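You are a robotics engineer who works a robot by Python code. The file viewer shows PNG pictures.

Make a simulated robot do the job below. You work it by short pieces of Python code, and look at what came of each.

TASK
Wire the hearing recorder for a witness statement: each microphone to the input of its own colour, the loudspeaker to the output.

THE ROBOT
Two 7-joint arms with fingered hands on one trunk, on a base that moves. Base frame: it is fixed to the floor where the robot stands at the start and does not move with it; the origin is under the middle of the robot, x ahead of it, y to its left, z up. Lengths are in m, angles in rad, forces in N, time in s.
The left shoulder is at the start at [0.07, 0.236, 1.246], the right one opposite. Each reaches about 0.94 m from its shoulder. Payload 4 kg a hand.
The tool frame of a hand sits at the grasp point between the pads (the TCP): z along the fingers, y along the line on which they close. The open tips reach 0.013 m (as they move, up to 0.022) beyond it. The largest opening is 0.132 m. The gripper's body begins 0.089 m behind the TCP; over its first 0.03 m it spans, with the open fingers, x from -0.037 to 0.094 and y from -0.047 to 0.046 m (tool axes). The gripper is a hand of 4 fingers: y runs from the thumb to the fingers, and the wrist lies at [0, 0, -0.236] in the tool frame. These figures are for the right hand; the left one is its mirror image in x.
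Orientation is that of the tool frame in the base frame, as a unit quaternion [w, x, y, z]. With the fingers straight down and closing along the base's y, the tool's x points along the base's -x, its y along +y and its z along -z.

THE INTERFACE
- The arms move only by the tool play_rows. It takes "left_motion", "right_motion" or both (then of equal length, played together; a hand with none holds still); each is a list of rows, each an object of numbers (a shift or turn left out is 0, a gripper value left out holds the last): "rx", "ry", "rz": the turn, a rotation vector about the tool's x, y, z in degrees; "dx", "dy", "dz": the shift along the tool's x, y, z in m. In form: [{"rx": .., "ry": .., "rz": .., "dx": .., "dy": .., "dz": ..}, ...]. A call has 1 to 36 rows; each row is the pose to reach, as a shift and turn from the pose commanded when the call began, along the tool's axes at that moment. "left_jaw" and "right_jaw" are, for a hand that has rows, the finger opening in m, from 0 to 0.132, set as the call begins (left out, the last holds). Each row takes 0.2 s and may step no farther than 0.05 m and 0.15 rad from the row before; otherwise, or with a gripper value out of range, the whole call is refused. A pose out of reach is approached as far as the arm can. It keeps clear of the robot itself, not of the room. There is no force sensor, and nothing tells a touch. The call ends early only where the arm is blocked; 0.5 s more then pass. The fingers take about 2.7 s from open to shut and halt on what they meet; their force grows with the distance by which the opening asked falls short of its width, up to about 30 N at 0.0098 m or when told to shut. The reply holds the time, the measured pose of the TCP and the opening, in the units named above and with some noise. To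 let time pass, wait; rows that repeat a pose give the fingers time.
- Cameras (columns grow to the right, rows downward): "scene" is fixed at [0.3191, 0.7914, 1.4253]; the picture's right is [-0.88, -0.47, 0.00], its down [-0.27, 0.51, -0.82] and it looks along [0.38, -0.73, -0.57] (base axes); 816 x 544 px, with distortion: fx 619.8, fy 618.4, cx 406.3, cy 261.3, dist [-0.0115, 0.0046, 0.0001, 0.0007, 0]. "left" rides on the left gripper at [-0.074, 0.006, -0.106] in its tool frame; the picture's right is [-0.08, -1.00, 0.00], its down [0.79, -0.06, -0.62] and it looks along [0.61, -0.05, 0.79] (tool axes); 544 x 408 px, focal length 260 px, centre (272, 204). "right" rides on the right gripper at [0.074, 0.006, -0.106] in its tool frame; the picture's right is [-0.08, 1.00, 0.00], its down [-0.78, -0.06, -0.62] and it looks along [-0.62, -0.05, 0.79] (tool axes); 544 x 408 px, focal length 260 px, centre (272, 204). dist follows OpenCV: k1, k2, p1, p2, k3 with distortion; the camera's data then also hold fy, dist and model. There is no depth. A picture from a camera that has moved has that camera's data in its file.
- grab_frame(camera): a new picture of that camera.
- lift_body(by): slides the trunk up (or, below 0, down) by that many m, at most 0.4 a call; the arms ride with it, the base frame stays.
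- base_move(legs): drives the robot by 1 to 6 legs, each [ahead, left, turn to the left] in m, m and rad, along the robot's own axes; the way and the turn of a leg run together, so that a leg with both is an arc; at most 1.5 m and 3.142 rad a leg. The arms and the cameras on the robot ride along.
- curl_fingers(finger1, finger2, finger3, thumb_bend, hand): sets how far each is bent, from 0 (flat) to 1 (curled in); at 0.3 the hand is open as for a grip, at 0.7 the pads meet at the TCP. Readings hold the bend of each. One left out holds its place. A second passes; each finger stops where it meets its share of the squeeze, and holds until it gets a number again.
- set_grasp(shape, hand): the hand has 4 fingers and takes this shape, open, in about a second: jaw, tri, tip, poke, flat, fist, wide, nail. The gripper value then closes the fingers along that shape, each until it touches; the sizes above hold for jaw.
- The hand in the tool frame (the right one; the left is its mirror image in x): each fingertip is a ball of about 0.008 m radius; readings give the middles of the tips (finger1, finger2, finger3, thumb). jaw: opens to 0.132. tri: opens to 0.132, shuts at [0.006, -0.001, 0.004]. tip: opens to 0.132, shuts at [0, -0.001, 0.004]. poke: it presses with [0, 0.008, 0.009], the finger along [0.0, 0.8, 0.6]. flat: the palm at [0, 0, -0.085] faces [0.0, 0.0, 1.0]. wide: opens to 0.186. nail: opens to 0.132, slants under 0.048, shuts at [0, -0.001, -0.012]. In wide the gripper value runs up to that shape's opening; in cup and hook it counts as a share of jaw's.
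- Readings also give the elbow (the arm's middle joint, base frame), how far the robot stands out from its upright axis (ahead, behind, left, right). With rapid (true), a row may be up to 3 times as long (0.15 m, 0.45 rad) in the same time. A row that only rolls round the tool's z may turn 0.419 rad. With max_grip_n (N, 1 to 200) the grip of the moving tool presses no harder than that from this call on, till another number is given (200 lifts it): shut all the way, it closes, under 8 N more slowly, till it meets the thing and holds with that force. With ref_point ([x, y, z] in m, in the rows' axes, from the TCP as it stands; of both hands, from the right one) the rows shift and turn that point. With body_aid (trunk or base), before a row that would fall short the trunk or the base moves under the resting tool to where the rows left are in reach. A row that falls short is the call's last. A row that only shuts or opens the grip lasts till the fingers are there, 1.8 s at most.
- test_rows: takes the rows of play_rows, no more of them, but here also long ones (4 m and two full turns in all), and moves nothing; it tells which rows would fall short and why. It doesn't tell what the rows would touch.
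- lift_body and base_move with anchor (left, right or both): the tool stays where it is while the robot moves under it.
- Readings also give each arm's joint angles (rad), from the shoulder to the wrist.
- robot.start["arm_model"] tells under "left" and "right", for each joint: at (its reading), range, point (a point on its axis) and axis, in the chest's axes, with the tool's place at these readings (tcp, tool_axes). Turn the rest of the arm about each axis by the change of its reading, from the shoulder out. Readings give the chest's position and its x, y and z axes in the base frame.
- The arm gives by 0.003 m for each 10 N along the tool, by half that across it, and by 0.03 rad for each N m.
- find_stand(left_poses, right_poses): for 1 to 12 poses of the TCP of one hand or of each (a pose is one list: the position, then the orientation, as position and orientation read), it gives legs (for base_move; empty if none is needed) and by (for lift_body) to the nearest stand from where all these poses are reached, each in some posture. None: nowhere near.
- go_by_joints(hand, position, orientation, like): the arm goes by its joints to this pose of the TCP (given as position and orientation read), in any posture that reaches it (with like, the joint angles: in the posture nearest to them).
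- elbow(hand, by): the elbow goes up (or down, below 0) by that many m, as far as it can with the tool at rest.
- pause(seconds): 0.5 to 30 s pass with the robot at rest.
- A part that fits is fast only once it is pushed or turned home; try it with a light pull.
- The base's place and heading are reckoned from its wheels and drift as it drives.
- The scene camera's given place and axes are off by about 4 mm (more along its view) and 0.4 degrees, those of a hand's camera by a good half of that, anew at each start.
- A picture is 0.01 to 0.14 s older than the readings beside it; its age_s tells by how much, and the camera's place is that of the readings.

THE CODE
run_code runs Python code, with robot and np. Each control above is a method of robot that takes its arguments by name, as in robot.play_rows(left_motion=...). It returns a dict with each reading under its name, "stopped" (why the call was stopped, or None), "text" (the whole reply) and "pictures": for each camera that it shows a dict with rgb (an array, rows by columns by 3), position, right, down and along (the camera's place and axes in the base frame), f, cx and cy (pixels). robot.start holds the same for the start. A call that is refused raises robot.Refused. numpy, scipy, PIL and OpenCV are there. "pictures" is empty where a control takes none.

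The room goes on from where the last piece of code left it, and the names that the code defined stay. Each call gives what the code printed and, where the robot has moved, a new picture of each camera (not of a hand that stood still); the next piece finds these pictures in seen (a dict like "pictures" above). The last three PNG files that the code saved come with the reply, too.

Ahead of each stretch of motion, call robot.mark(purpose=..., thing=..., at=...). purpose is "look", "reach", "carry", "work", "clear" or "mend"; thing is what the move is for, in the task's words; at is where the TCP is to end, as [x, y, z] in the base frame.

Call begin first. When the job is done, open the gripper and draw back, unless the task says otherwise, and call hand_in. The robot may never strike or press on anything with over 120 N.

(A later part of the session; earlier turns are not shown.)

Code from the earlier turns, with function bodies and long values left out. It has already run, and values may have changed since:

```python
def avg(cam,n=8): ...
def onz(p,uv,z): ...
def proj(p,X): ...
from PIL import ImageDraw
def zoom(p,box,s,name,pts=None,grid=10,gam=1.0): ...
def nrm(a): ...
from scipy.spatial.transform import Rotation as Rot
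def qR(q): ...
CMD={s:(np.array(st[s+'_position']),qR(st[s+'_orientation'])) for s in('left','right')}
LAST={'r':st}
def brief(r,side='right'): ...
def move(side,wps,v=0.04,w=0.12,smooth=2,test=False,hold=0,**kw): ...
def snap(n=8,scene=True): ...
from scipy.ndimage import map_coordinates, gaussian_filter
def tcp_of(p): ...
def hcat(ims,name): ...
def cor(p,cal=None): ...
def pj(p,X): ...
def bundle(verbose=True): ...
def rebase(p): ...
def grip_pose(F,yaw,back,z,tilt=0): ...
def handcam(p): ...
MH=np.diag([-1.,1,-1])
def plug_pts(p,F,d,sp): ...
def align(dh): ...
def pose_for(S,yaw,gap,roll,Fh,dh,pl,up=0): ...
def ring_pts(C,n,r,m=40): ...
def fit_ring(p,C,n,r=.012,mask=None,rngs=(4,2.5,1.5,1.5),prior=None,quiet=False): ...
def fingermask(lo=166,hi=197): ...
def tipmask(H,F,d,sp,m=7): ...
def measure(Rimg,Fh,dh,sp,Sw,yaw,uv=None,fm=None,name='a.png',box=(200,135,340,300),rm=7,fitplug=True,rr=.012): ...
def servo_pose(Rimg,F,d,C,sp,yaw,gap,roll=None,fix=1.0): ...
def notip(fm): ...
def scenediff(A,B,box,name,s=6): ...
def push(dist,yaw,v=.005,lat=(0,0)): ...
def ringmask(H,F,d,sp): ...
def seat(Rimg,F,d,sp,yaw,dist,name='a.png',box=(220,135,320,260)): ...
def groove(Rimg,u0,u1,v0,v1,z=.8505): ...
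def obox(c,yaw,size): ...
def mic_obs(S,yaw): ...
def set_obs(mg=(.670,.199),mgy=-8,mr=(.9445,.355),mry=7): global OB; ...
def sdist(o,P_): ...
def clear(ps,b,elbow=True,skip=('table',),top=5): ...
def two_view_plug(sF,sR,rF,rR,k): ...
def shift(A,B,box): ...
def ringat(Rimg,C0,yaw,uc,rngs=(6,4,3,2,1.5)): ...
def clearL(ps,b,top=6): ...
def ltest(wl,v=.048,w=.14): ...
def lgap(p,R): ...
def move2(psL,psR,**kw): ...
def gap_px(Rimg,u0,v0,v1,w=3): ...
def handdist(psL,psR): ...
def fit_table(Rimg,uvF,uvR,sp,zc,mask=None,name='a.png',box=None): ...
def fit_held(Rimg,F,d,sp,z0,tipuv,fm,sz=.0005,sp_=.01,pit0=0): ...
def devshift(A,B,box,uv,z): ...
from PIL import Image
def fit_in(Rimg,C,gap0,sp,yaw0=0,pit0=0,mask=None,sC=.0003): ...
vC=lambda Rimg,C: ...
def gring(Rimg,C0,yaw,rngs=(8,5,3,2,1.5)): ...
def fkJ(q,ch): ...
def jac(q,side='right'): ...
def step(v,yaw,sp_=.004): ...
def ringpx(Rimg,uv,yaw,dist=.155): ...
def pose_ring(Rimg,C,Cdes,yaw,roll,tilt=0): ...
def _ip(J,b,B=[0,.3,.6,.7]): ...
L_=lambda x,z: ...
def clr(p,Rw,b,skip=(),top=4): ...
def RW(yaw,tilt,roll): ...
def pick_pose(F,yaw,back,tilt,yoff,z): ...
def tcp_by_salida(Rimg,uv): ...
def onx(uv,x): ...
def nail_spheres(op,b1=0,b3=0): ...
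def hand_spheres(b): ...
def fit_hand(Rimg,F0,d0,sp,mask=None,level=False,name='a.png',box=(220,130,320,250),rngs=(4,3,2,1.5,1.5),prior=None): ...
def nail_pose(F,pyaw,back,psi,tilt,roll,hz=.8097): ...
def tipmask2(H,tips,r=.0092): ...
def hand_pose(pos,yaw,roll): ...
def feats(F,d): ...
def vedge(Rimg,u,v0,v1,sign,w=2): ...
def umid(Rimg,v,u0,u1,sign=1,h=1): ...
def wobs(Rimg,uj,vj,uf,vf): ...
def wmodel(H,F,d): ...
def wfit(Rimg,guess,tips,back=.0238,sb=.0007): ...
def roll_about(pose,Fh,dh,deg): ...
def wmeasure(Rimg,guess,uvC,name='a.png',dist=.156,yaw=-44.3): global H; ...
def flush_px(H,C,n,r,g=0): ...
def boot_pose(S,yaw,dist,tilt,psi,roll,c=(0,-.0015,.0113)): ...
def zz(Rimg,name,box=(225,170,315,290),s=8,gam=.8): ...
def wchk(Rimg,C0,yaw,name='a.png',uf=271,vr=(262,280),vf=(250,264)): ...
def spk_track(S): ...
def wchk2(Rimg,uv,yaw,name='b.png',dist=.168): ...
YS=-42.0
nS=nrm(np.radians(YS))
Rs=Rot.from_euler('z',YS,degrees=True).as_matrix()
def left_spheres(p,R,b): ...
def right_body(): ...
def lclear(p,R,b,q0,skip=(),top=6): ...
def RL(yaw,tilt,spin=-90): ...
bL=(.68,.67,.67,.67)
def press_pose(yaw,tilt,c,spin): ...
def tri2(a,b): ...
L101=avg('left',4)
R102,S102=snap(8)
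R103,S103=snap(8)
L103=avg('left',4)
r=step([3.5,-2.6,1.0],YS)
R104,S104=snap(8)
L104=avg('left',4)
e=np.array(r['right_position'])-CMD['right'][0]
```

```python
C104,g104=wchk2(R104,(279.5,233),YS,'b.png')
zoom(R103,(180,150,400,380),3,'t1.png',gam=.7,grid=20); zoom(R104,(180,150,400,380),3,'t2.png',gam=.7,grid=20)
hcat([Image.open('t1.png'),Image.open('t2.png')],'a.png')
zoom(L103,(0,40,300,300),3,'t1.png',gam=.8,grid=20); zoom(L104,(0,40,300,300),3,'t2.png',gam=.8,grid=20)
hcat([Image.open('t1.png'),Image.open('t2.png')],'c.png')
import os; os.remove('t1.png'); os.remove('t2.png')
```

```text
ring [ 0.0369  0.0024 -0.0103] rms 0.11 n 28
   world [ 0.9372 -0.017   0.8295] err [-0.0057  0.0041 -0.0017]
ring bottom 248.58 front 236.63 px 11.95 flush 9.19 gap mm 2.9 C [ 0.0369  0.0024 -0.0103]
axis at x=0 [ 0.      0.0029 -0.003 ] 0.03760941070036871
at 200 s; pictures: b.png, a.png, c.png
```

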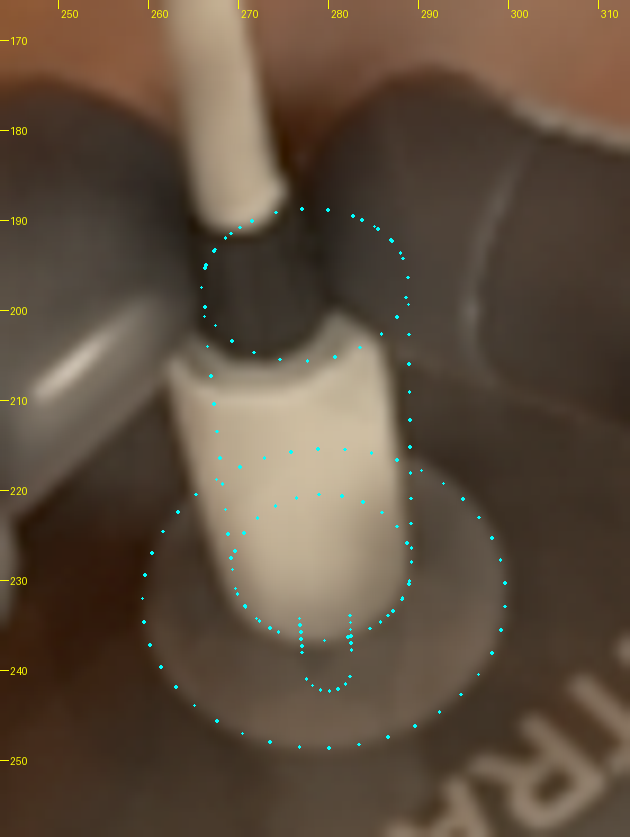

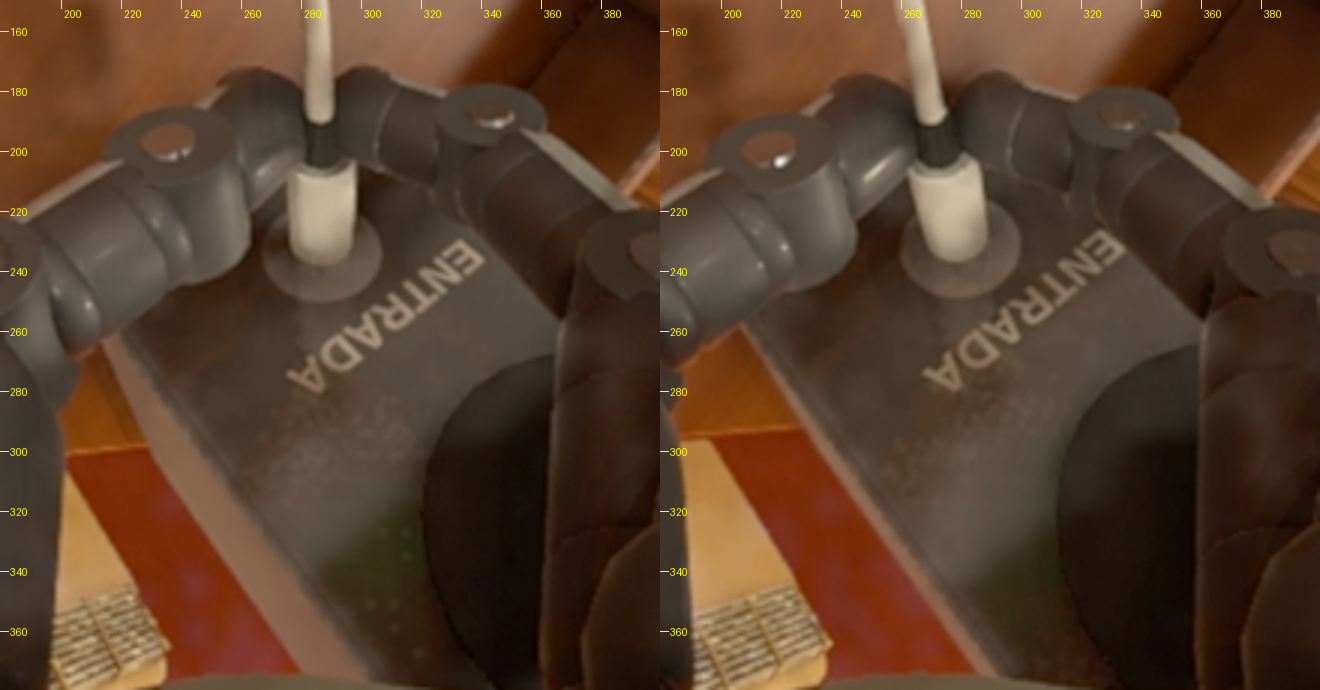

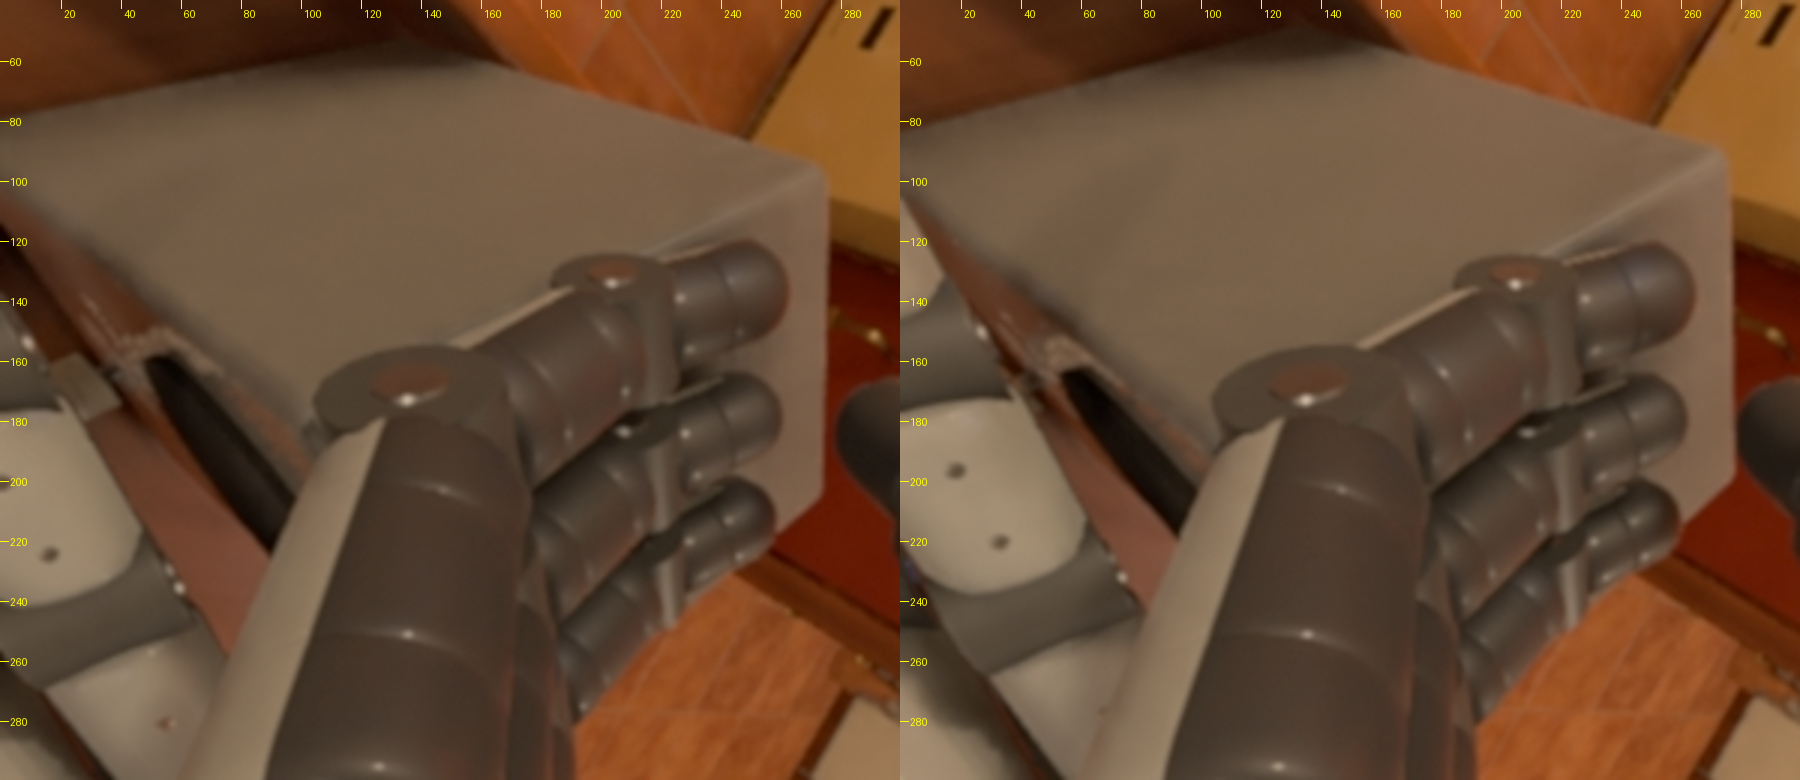

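```python
names=sorted([k for k in globals() if k[0]=='R' and k[1:].isdigit() and isinstance(globals()[k],dict)],key=lambda s:int(s[1:])); print(names)
ims=[]
for k in names:
    if 80<=int(k[1:])<=89:
        im=Image.fromarray((255*(globals()[k]['rgb']/255.)**.7).astype(np.uint8)).crop((235,180,310,300)).resize((375,600),Image.BICUBIC); ImageDraw.Draw(im).text((5,5),k,fill=(0,255,255)); ims.append(im)
hcat(ims[:5],'a.png'); hcat(ims[5:],'b.png')
```

```text
['R1', 'R2', 'R3', 'R4', 'R5', 'R6', 'R7', 'R8', 'R9', 'R10', 'R11', 'R12', 'R13', 'R14', 'R15', 'R16', 'R17', 'R18', 'R19', 'R20', 'R21', 'R22', 'R23', 'R24', 'R25', 'R26', 'R27', 'R29', 'R30', 'R31', 'R32', 'R33', 'R34', 'R35', 'R36', 'R37', 'R38', 'R39', 'R40', 'R41', 'R42', 'R43', 'R44', 'R45', 'R46', 'R47', 'R48', 'R49', 'R50', 'R51', 'R52', 'R53', 'R54', 'R55', 'R56', 'R57', 'R58', 'R59', 'R60', 'R61', 'R62', 'R63', 'R64', 'R65', 'R66', 'R67', 'R68', 'R69', 'R70', 'R71', 'R72', 'R73', 'R74', 'R75', 'R76', 'R77', 'R78', 'R79', 'R80', 'R81', 'R82', 'R83', 'R84', 'R85', 'R86', 'R87', 'R88', 'R89', 'R90', 'R91', 'R92', 'R93', 'R94', 'R95', 'R96', 'R97', 'R98', 'R99', 'R100', 'R101', 'R102', 'R103', 'R104']
at 200 s; pictures: a.png, b.png
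```

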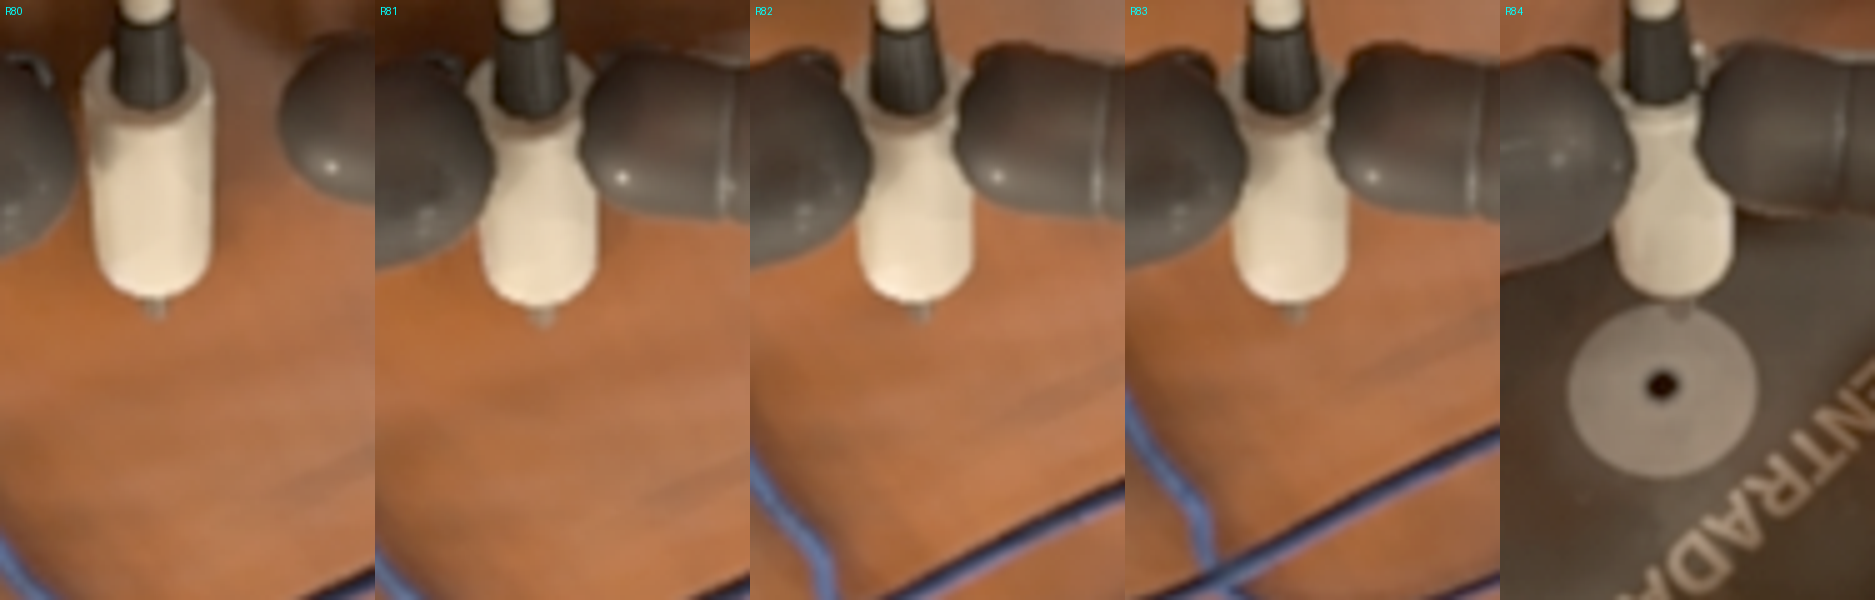

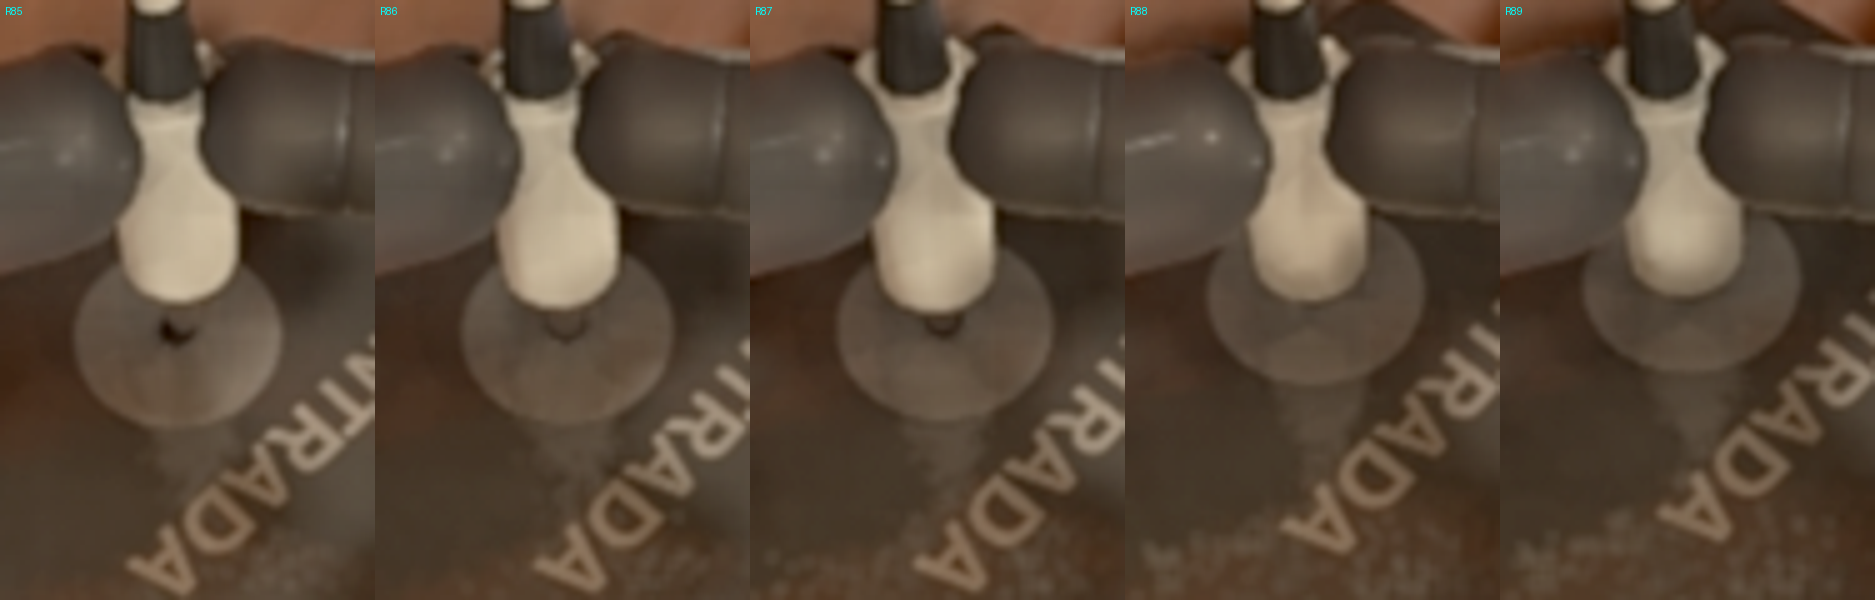

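```python
w2F=np.array([.801,.2746,.8065]); cand=[]
allimg={k:v for k,v in globals().items() if isinstance(v,dict) and 'rgb' in v and 'position' in v and k[0] in 'RL' and k[1:].isdigit()}
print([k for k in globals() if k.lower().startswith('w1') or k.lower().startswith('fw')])
for k,v in allimg.items():
    d=w2F-np.array(v['position']); 
    if d@np.array(v['along'])<.03: continue
    uv=proj(v,w2F)
    if 10<uv[0]<534 and 10<uv[1]<370: cand.append((round(float(np.linalg.norm(d)),3),k,uv.round(0),round(float(abs(d@nrm(np.radians(85)))/np.linalg.norm(d)),2)))
cand.sort(key=lambda c:c[0]); print(cand[:14])
ims=[]
for d,k,uv,c in cand[:8]:
    u,v=int(uv[0]),int(uv[1]); im=Image.fromarray((255*(allimg[k]['rgb']/255.)**.8).astype(np.uint8)).crop((u-45,v-45,u+45,v+45)).resize((450,450),Image.BICUBIC); ImageDraw.Draw(im).text((5,5),k,fill=(0,255,255)); ims.append(im)
hcat(ims[:4],'a.png'); hcat(ims[4:],'b.png')
```

```text
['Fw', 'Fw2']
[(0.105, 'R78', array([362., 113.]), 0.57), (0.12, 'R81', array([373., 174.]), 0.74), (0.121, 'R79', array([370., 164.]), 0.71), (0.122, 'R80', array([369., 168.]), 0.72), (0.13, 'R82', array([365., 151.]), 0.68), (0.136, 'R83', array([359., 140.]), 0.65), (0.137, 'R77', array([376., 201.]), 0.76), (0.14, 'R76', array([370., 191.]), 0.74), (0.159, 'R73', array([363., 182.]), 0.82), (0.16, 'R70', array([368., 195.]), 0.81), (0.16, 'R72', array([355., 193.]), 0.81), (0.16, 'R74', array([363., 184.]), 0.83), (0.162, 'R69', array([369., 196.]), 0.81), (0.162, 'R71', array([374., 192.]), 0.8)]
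at 200 s; pictures: a.png, b.png
```

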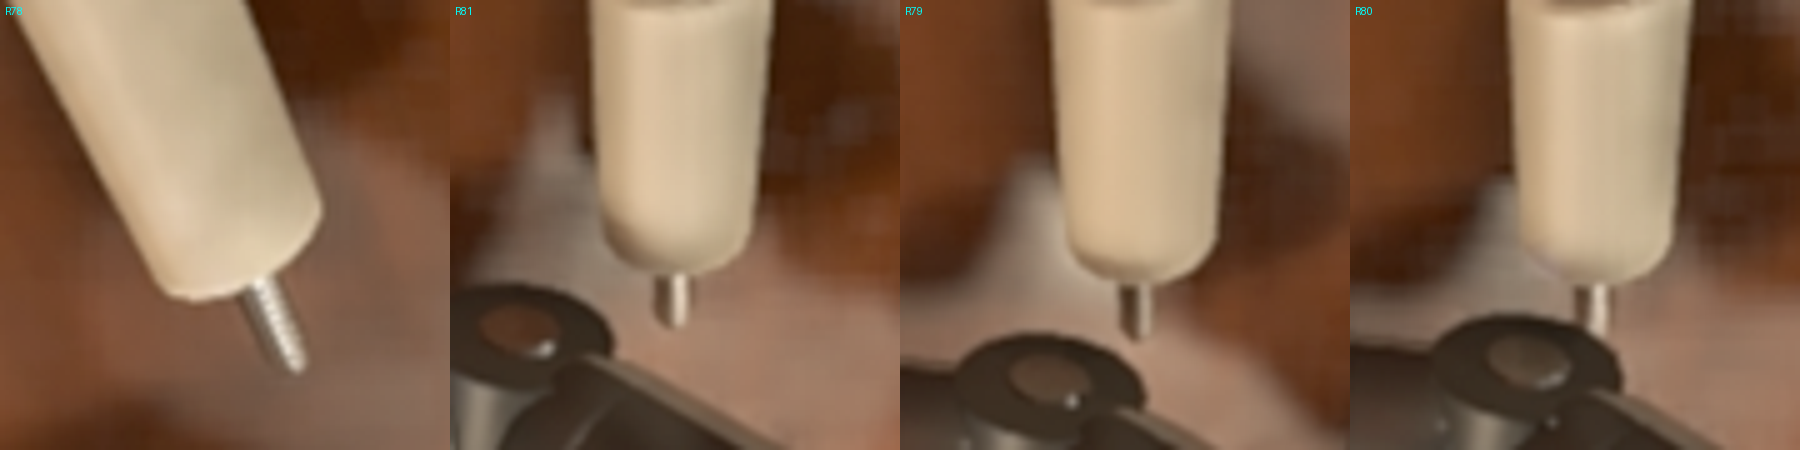

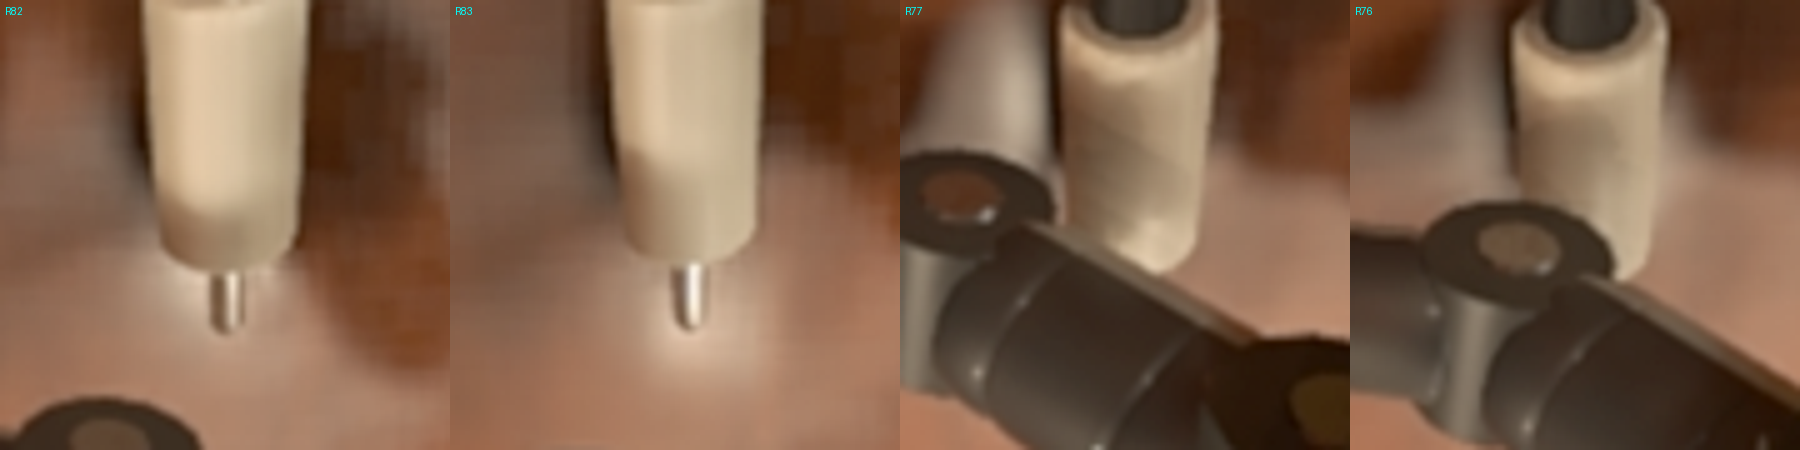

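```python
cand=[]
for k,v in allimg.items():
    d=w2F-np.array(v['position']); 
    if d@np.array(v['along'])<.03: continue
    uv=proj(v,w2F); c=float(d@nrm(np.radians(85))/np.linalg.norm(d))
    if 10<uv[0]<534 and 10<uv[1]<370 and c<.35: cand.append((round(float(np.linalg.norm(d)),3),k,uv.round(0),round(c,2)))
cand.sort(key=lambda c:c[0]); print(cand[:14])
ims=[]
for d,k,uv,c in cand[:7]:
    u,v=int(uv[0]),int(uv[1]); im=Image.fromarray((255*(allimg[k]['rgb']/255.)**.8).astype(np.uint8)).crop((u-45,v-45,u+45,v+45)).resize((450,450),Image.BICUBIC); ImageDraw.Draw(im).text((5,5),k,fill=(0,255,255)); ims.append(im)
ims.append(Image.fromarray((255*(S104['rgb']/255.)**.8).astype(np.uint8)).crop((270,315,315,360)).resize((450,450),Image.BICUBIC))
hcat(ims[:4],'a.png'); hcat(ims[4:],'b.png')
```

```text
[(0.451, 'R1', array([362.,  24.]), 0.27)]
Traceback (most recent call last):
  File "code183", line 12, in <module>
    hcat(ims[:4],'a.png'); hcat(ims[4:],'b.png')
                           ~~~~^^^^^^^^^^^^^^^^^
  File "code16", line 6, in hcat
    W=sum(i.width for i in ims);H=max(i.height for i in ims);o=Image.new('RGB',(W,H));x=0
                                  ~~~^^^^^^^^^^^^^^^^^^^^^^^
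ValueError: max() iterable argument is empty
at 200 s; pictures: a.png
```

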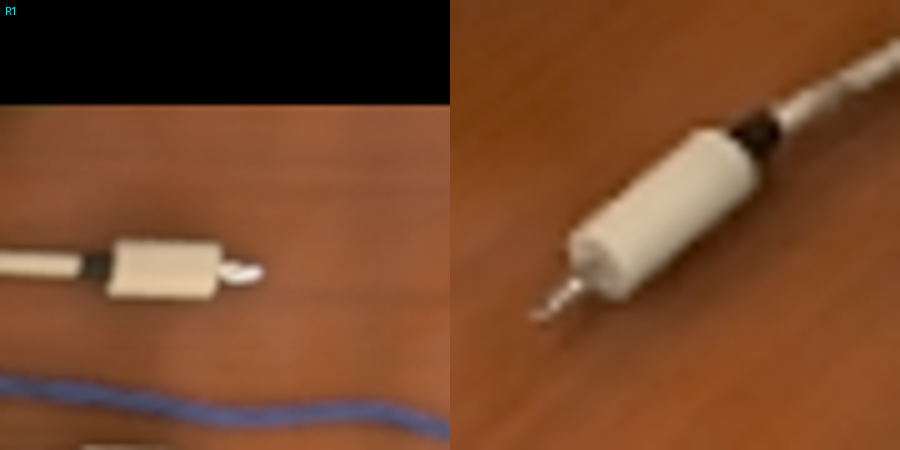

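```python
def edge_line(p,a,b,n=25,w=4,sign=None):
    I=gaussian_filter(p['rgb'].astype(float),(0.6,0.6,0)); a=np.array(a,float); b=np.array(b,float); d=(b-a)/np.linalg.norm(b-a); nn=np.array([-d[1],d[0]]); out=[]
    for s in np.linspace(0,1,n):
        c=a+(b-a)*s; ts=np.arange(-w,w,.1); P_=c+np.outer(ts,nn)
        g=np.array([map_coordinates(I[...,k],[P_[:,1],P_[:,0]],order=1) for k in range(3)]).T; dg=np.linalg.norm(g[10:]-g[:-10],axis=1); out.append(c+nn*ts[5:-5][dg.argmax()])
    out=np.array(out); t_=(out-a)@d; o_=(out-a)@nn; k=np.polyfit(t_,o_,1); m=np.abs(o_-np.polyval(k,t_))<.6; k=np.polyfit(t_[m],o_[m],1)
    L_=np.linalg.norm(b-a); return a+nn*np.polyval(k,0),b+nn*np.polyval(k,L_)
for nm_,Lx,a,b in (('L103',L103,(275.5,105),(274.5,160)),('L104',L104,(276,100),(277,160))):
    e=edge_line(Lx,a,b); P_=[onz(Lx,uv,.943) for uv in e]; d=P_[0]-P_[1]; print(nm_,'back edge',e,P_,np.degrees(np.arctan2(d[1],d[0]))-90)
for nm_,Lx,a,b in (('L103',L103,(8,77),(100,58)),('L104',L104,(8,80),(100,56))):
    e=edge_line(Lx,a,b); P_=[onz(Lx,uv,.8005) for uv in e]; d=P_[1]-P_[0]; print(nm_,'left foot',e,P_,np.degrees(np.arctan2(d[1],d[0])))
zoom(L104,(0,0,300,130),5,'a.png',gam=.5,grid=20)
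C104,g104=wchk2(R104,(279.5,233),-37,'b.png')
```

```text
L103 back edge (array([275.5417, 105.0008]), array([275.4411, 160.0171])) [array([ 1.034 , -0.0511,  0.943 ]), array([ 1.0096, -0.0802,  0.943 ])] -39.92266224126119
L104 back edge (array([276.4913,  99.9918]), array([277.7645, 159.9873])) [array([ 1.0365, -0.0531,  0.943 ]), array([ 1.0108, -0.0869,  0.943 ])] -37.33864149196764
L103 left foot (array([ 8.1296, 77.6274]), array([100.2733,  59.3235])) [array([0.9746, 0.0102, 0.8005]), array([ 1.0165, -0.0275,  0.8005])] -42.02551167344456
L104 left foot (array([ 8.4063, 81.5574]), array([100.0703,  56.2694])) [array([0.972 , 0.0064, 0.8005]), array([ 1.018 , -0.0296,  0.8005])] -38.05337060777558
ring [ 0.0373  0.0025 -0.0109] rms 0.09 n 28
   world [ 0.9378 -0.0171  0.8291] err [-0.0057  0.0041 -0.0017]
ring bottom 248.84 front 236.59 px 12.25 flush 9.43 gap mm 3.3 C [ 0.0373  0.0025 -0.0109]
axis at x=0 [ 0.      0.0003 -0.0014] 0.038528412945595655
at 200 s; pictures: a.png, b.png
```

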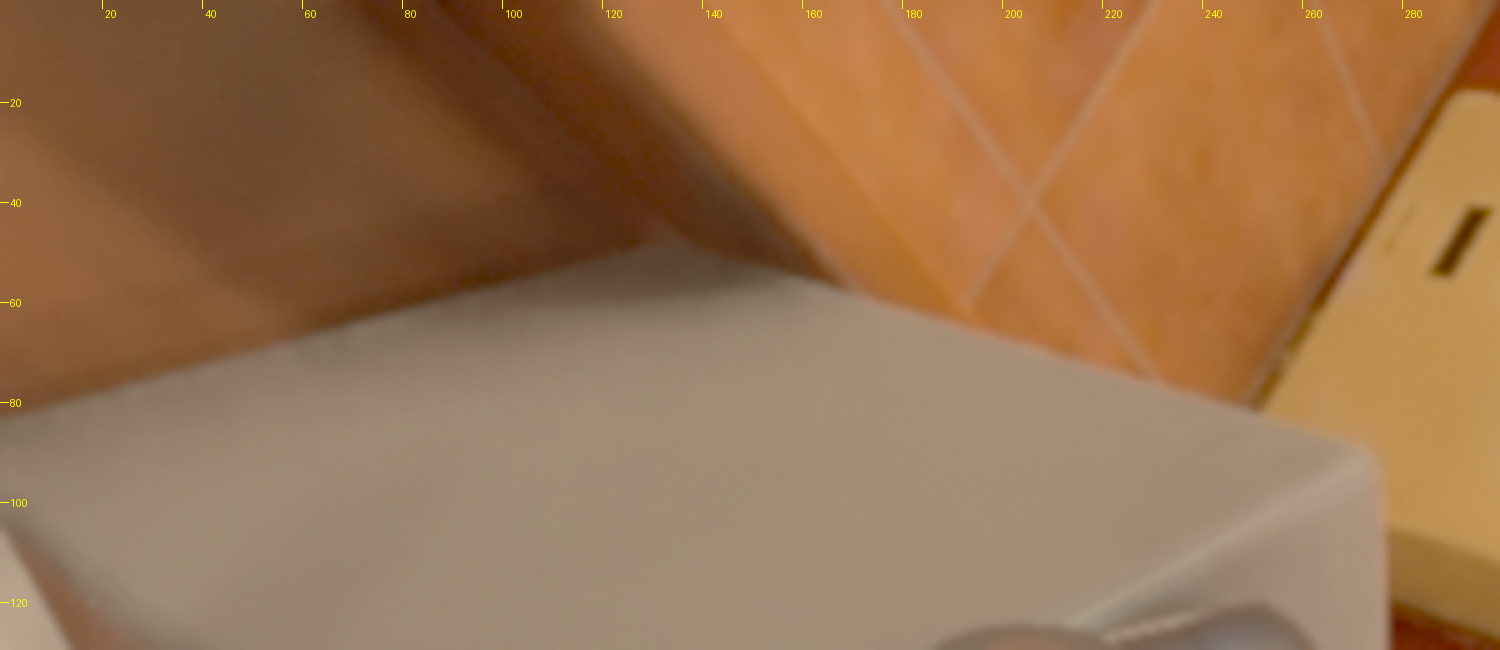

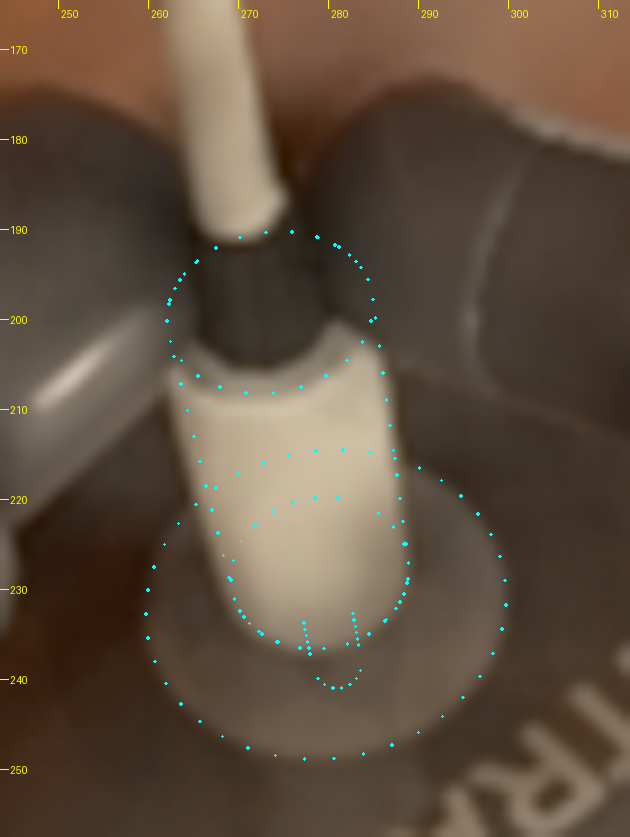

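```python
YS=-37.5; nS=nrm(np.radians(YS)); lS=nrm(np.radians(YS+90)); Rs=Rot.from_euler('z',YS,degrees=True).as_matrix()
ring=np.array([.9378,-.0171,.8295]); cS=ring+nS*.048; cS[2]=.872; OB['spk']=('box',cS,Rs,OB['spk'][3])
t,R=tcp_of(R104); Rw=R@MH
print(clr(t,Rw,(0.02,.69,0.02,.68),top=8))
Sp,nm=hand_spheres((0.02,.69,0.02,.68)); P_=t+Sp[:,:3]@Rw.T
corn=np.array([cS+Rs@(np.array([a,b,c])*OB['spk'][3]) for a in(-1,1) for b in(-1,1) for c in(-1,1)])
im=Image.fromarray((255*(L104['rgb']/255.)**.7).astype(np.uint8)).crop((0,60,200,400)).resize((800,1360),Image.BICUBIC); im0=im.copy(); d=ImageDraw.Draw(im)
f=lambda uv:((uv[0]+.5)*4,(uv[1]-60+.5)*4)
for P1,r_,n_ in zip(P_,Sp[:,3],nm):
    if n_ in('f3','box'):
        z=(P1-L104['position'])@np.array(L104['along']); x,y=f(proj(L104,P1)); rr=r_*260/z*4; d.ellipse([x-rr,y-rr,x+rr,y+rr],outline=(0,255,255) if n_=='f3' else (255,255,0))
for i,j in((0,1),(2,3),(0,2),(1,3)): d.line([*f(proj(L104,corn[i])),*f(proj(L104,corn[j]))],fill=(255,0,255))
hcat([im0,im],'a.png')
```

```text
[(9.2, 'spk', 'f3'), (11.1, 'table', 'th'), (14.3, 'rec', 'f1'), (21.6, 'spk', 'box'), (21.9, 'spk', 'palm'), (23.3, 'table', 'f2'), (29.2, 'spk', 'f2'), (30.7, 'spk', 'th')]
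at 200 s; pictures: a.png
```

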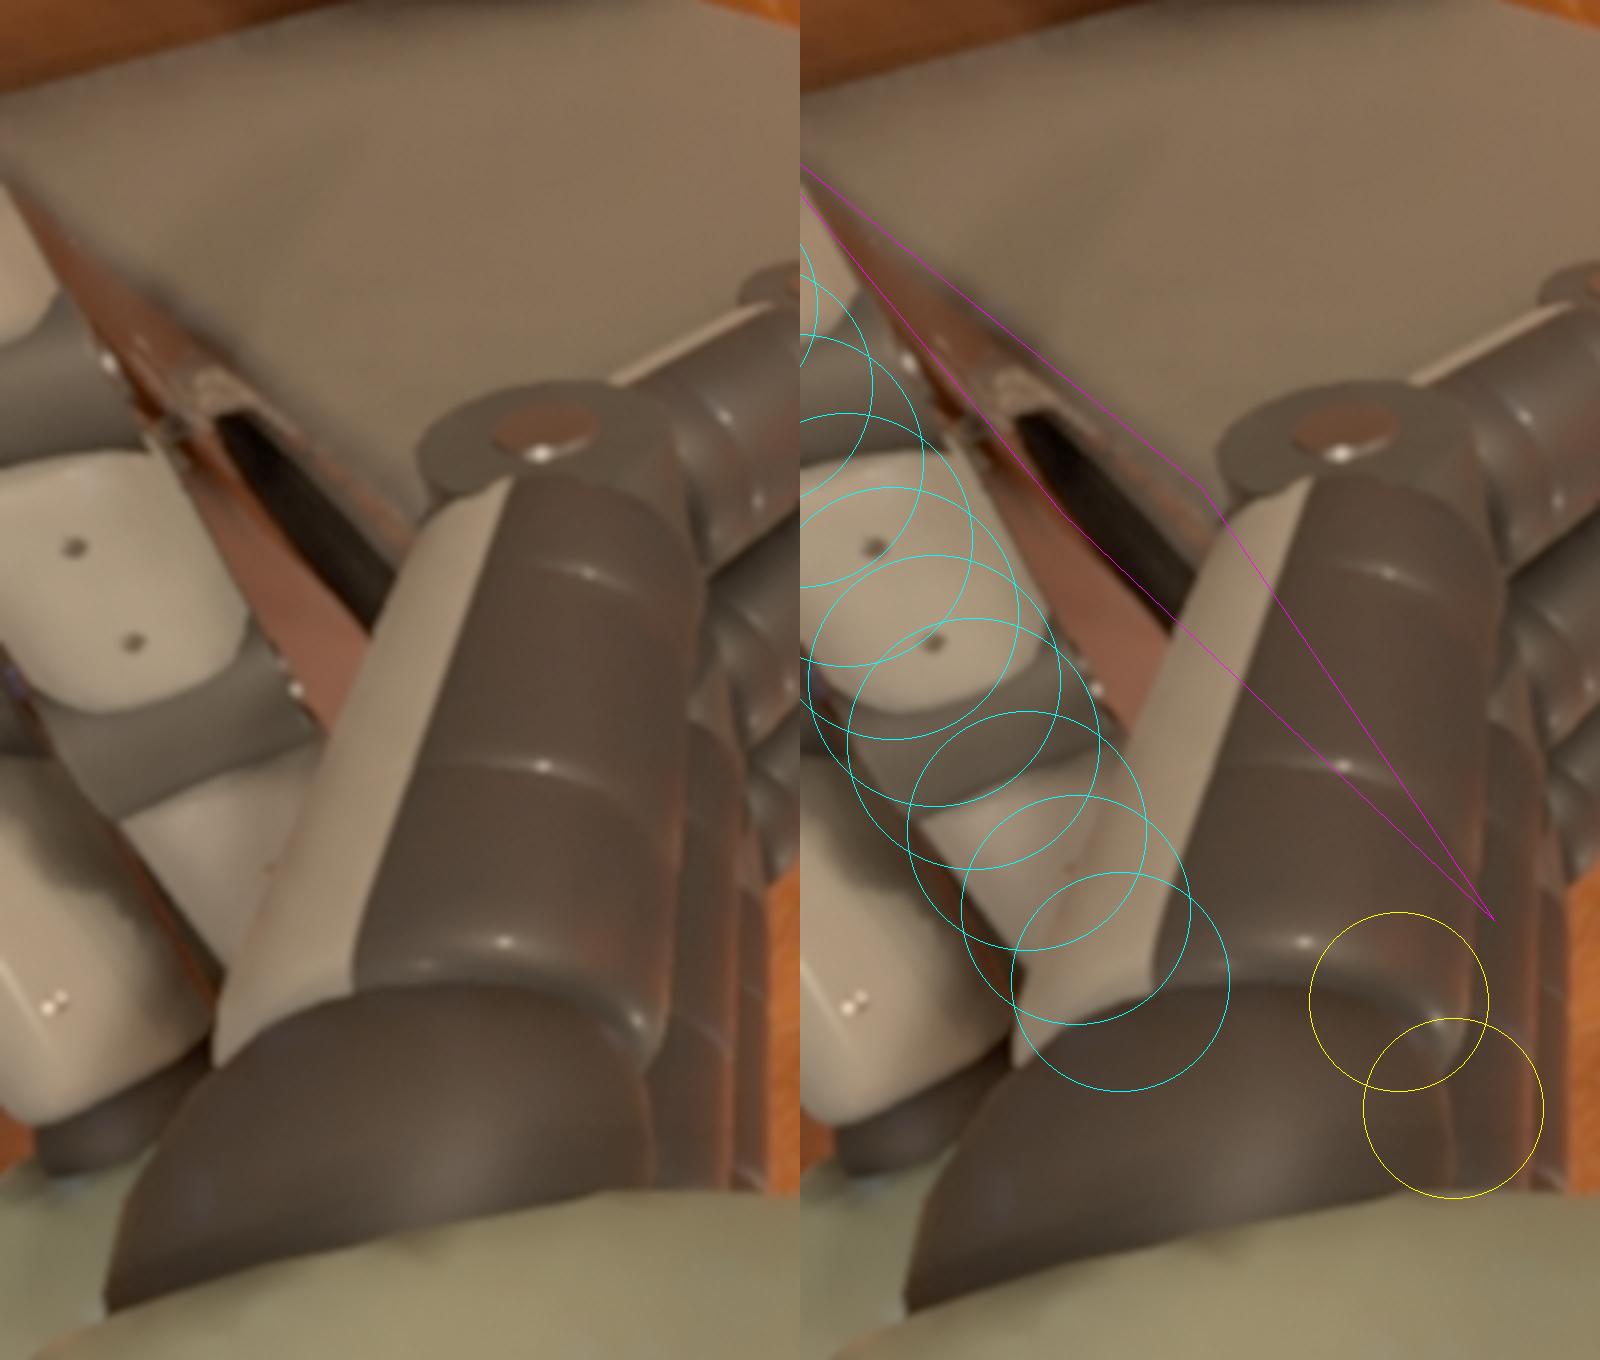

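```python
def twist(P,ang,axis,c=(0,0,-.0025)):
    p,R=P; Q=Rot.from_rotvec(axis*np.radians(ang)).as_matrix(); cw=(R@MH)@np.array(c)
    return p+cw-Q@cw,Q@R
tL=np.array(LAST['r']['left_position']); RLm=qR(LAST['r']['left_orientation']); PL,rL,nL=left_spheres(tL,RLm,bL)
for a in (-10,-6,0,6,10):
    p,R_=twist((t+nS*.003,R),a,nS); P_=p+Sp[:,:3]@(R_@MH).T
    D=np.linalg.norm(P_[:,None]-PL[None],axis=2)-Sp[:,3][:,None]-rL[None]; i,j=np.unravel_index(D.argmin(),D.shape)
    print(a,clr(p,R_@MH,(0.02,.69,0.02,.68),top=4),round(D[i,j]*1e3,1),nm[i],nL[j])
```

```text
-10 [(-0.5, 'rec', 'f1'), (5.1, 'spk', 'box'), (8.6, 'spk', 'f3'), (13.0, 'table', 'th')] 18.2 palm f3
-6 [(5.5, 'rec', 'f1'), (7.5, 'spk', 'f3'), (11.1, 'spk', 'box'), (12.2, 'table', 'th')] 21.2 f3 f3
0 [(6.2, 'spk', 'f3'), (11.1, 'table', 'th'), (14.8, 'rec', 'f1'), (19.0, 'spk', 'palm')] 24.0 f3 f3
6 [(5.5, 'spk', 'f3'), (10.1, 'table', 'th'), (21.7, 'spk', 'palm'), (24.0, 'rec', 'f1')] 25.8 f3 f3
10 [(4.9, 'spk', 'f3'), (9.5, 'table', 'th'), (24.6, 'spk', 'palm'), (24.9, 'table', 'f2')] 26.1 f3 f3
at 200 s; pictures: none, as the robot has not moved
```

```python
P104=CMD['right']; Pn=(P104[0]+lS*.0008,P104[1])
robot.mark(purpose='work',thing='loudspeaker cable plug, twist it home',at=list(map(float,Pn[0]+nS*0.003)))
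r=move('right',[twist(Pn,10,nS),twist(Pn,-4,nS),twist(Pn,2,nS)],v=.01,w=.07,smooth=1); print(r['left_position'],r['left_bend'])
R105,S105=snap(8); L105=avg('left',4)
zz(R105,'a.png',box=(230,160,330,270))
e=np.array(r['right_position'])-CMD['right'][0]; print(Rs.T@e)
```

```text
t 201.7 stopped None pos [0.9077, 0.004, 0.83] err [-0.0043  0.0023 -0.0019] rot [-0.03  0.14  0.47] w 0.1015 bend [0.02, 0.7, 0.02, 0.66]
  tips [[0.023, 0.1015, -0.0117], [0.0007, 0.0105, 0.001], [-0.0226, 0.1014, -0.0121], [0.0004, -0.0116, 0.0003]] q [1.41, 1.147, -1.955, 1.827, -0.34, -0.209, 1.281] elbow [0.5403, -0.2574, 1.2042] chest [0.3039, 0.2772, 1.2428]
[0.9889, -0.0453, 0.9718] [0.67, 0.68, 0.67, 0.67]
[-0.0048 -0.0008 -0.0019]
at 202 s; pictures: scene, a.png
```

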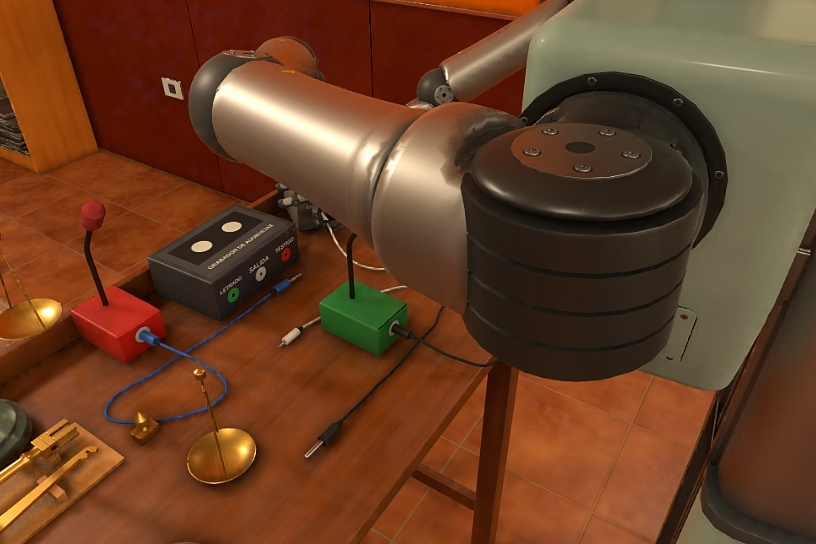

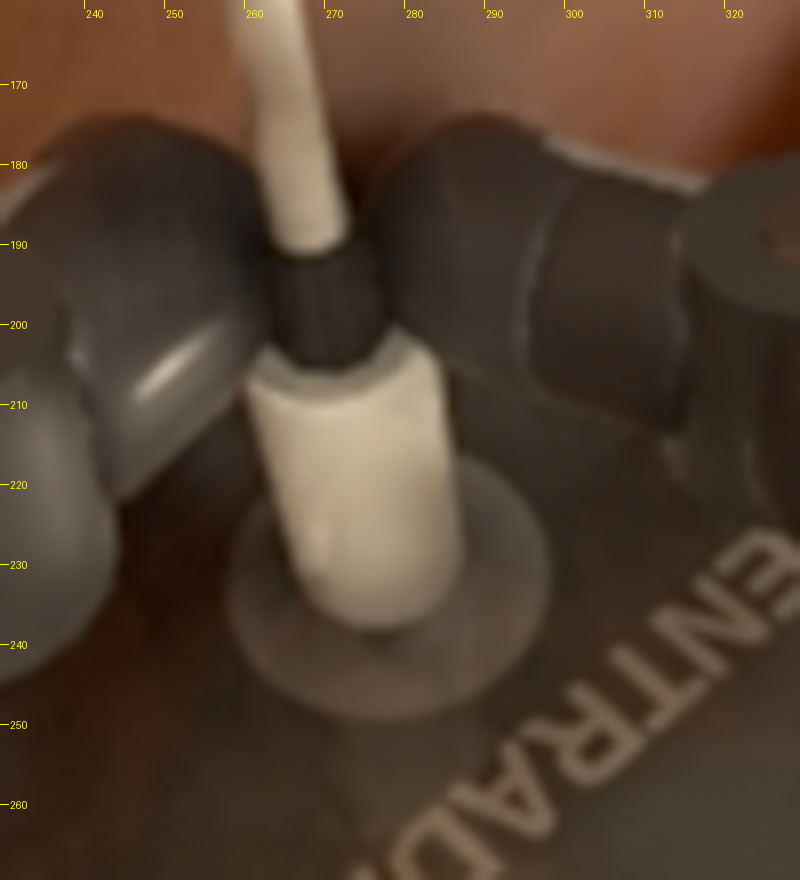

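```python
for nm_,Lx,a,b in (('L105',L105,(8,80),(100,56)),):
    e=edge_line(Lx,a,b); P_=[onz(Lx,uv,.8005) for uv in e]; d=P_[1]-P_[0]; print(nm_,'left foot',e,P_,np.degrees(np.arctan2(d[1],d[0])))
C105,g105=wchk2(R105,(278,233),-36.5,'b.png')
zoom(L105,(0,40,300,300),3,'c.png',gam=.8,grid=20)
```

```text
L105 left foot (array([ 8.4535, 81.7384]), array([100.0635,  56.2432])) [array([0.9718, 0.0059, 0.8005]), array([ 1.0179, -0.03  ,  0.8005])] -37.8879322883489
ring [ 0.0363  0.0015 -0.0097] rms 0.09 n 28
   world [ 0.9367 -0.0179  0.8304] err [-0.0054  0.0031 -0.0007]
ring bottom 249.48 front 237.68 px 11.8 flush 9.59 gap mm 2.6 C [ 0.0363  0.0015 -0.0097]
axis at x=0 [ 0.     -0.0009 -0.0002] 0.03762265814783299
at 202 s; pictures: b.png, c.png
```

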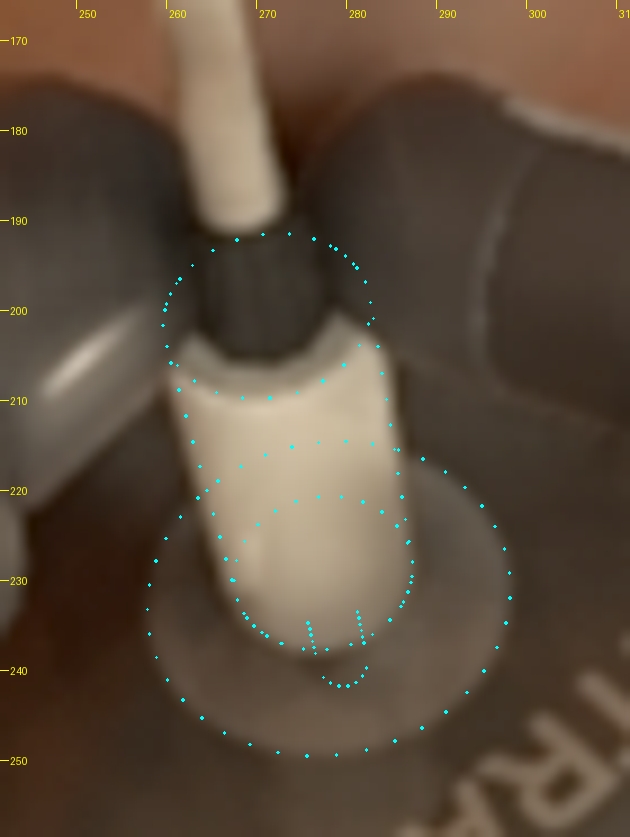

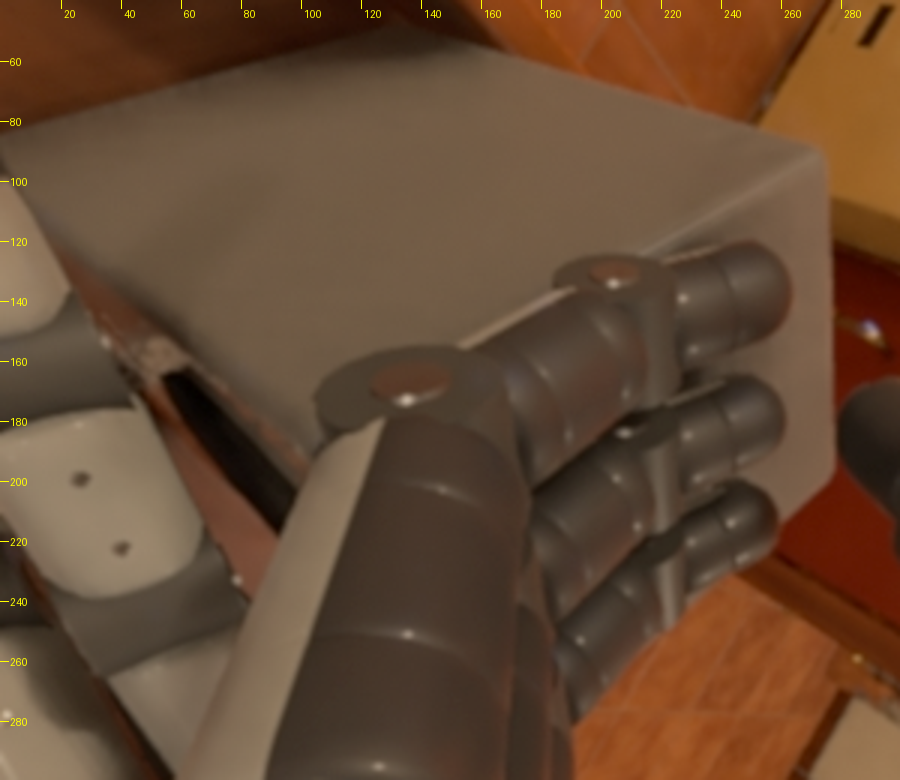

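```python
YS=-37.8; nS=nrm(np.radians(YS)); lS=nrm(np.radians(YS+90))
def fed(P,s): return (P[0]+(nS+np.array([0,0,.15]))*s*1e-3,P[1])
r=move('right',[twist(fed(Pn,1),12,nS),twist(fed(Pn,2),-4,nS),twist(fed(Pn,3),12,nS),twist(fed(Pn,3),1,nS)],v=.01,w=.10,smooth=1); print(r['left_position'],r['left_bend'])
R106,S106=snap(8); L106=avg('left',4)
zz(R106,'a.png',box=(230,160,330,270))
e=np.array(r['right_position'])-CMD['right'][0]; print(Rs.T@e)
e=edge_line(L106,(8,80),(100,56)); P_=[onz(L106,uv,.8005) for uv in e]; d=P_[1]-P_[0]; print('left foot',P_,np.degrees(np.arctan2(d[1],d[0])))
```

```text
t 204.4 stopped None pos [0.9093, 0.0028, 0.8311] err [-0.0051  0.0029 -0.0013] rot [0.42 0.13 0.29] w 0.1025 bend [0.02, 0.71, 0.02, 0.66]
  tips [[0.023, 0.1015, -0.0117], [-0.0003, 0.0094, 0.0013], [-0.0226, 0.1014, -0.0121], [0.0004, -0.0116, 0.0003]] q [1.431, 1.14, -1.965, 1.817, -0.361, -0.202, 1.295] elbow [0.5463, -0.2581, 1.2052] chest [0.3034, 0.2775, 1.2428]
[0.9885, -0.0453, 0.9714] [0.68, 0.68, 0.68, 0.67]
[-0.0058 -0.0008 -0.0013]
left foot [array([0.9709, 0.0058, 0.8005]), array([ 1.0172, -0.0299,  0.8005])] -37.63772848404303
at 204 s; pictures: scene, a.png
```

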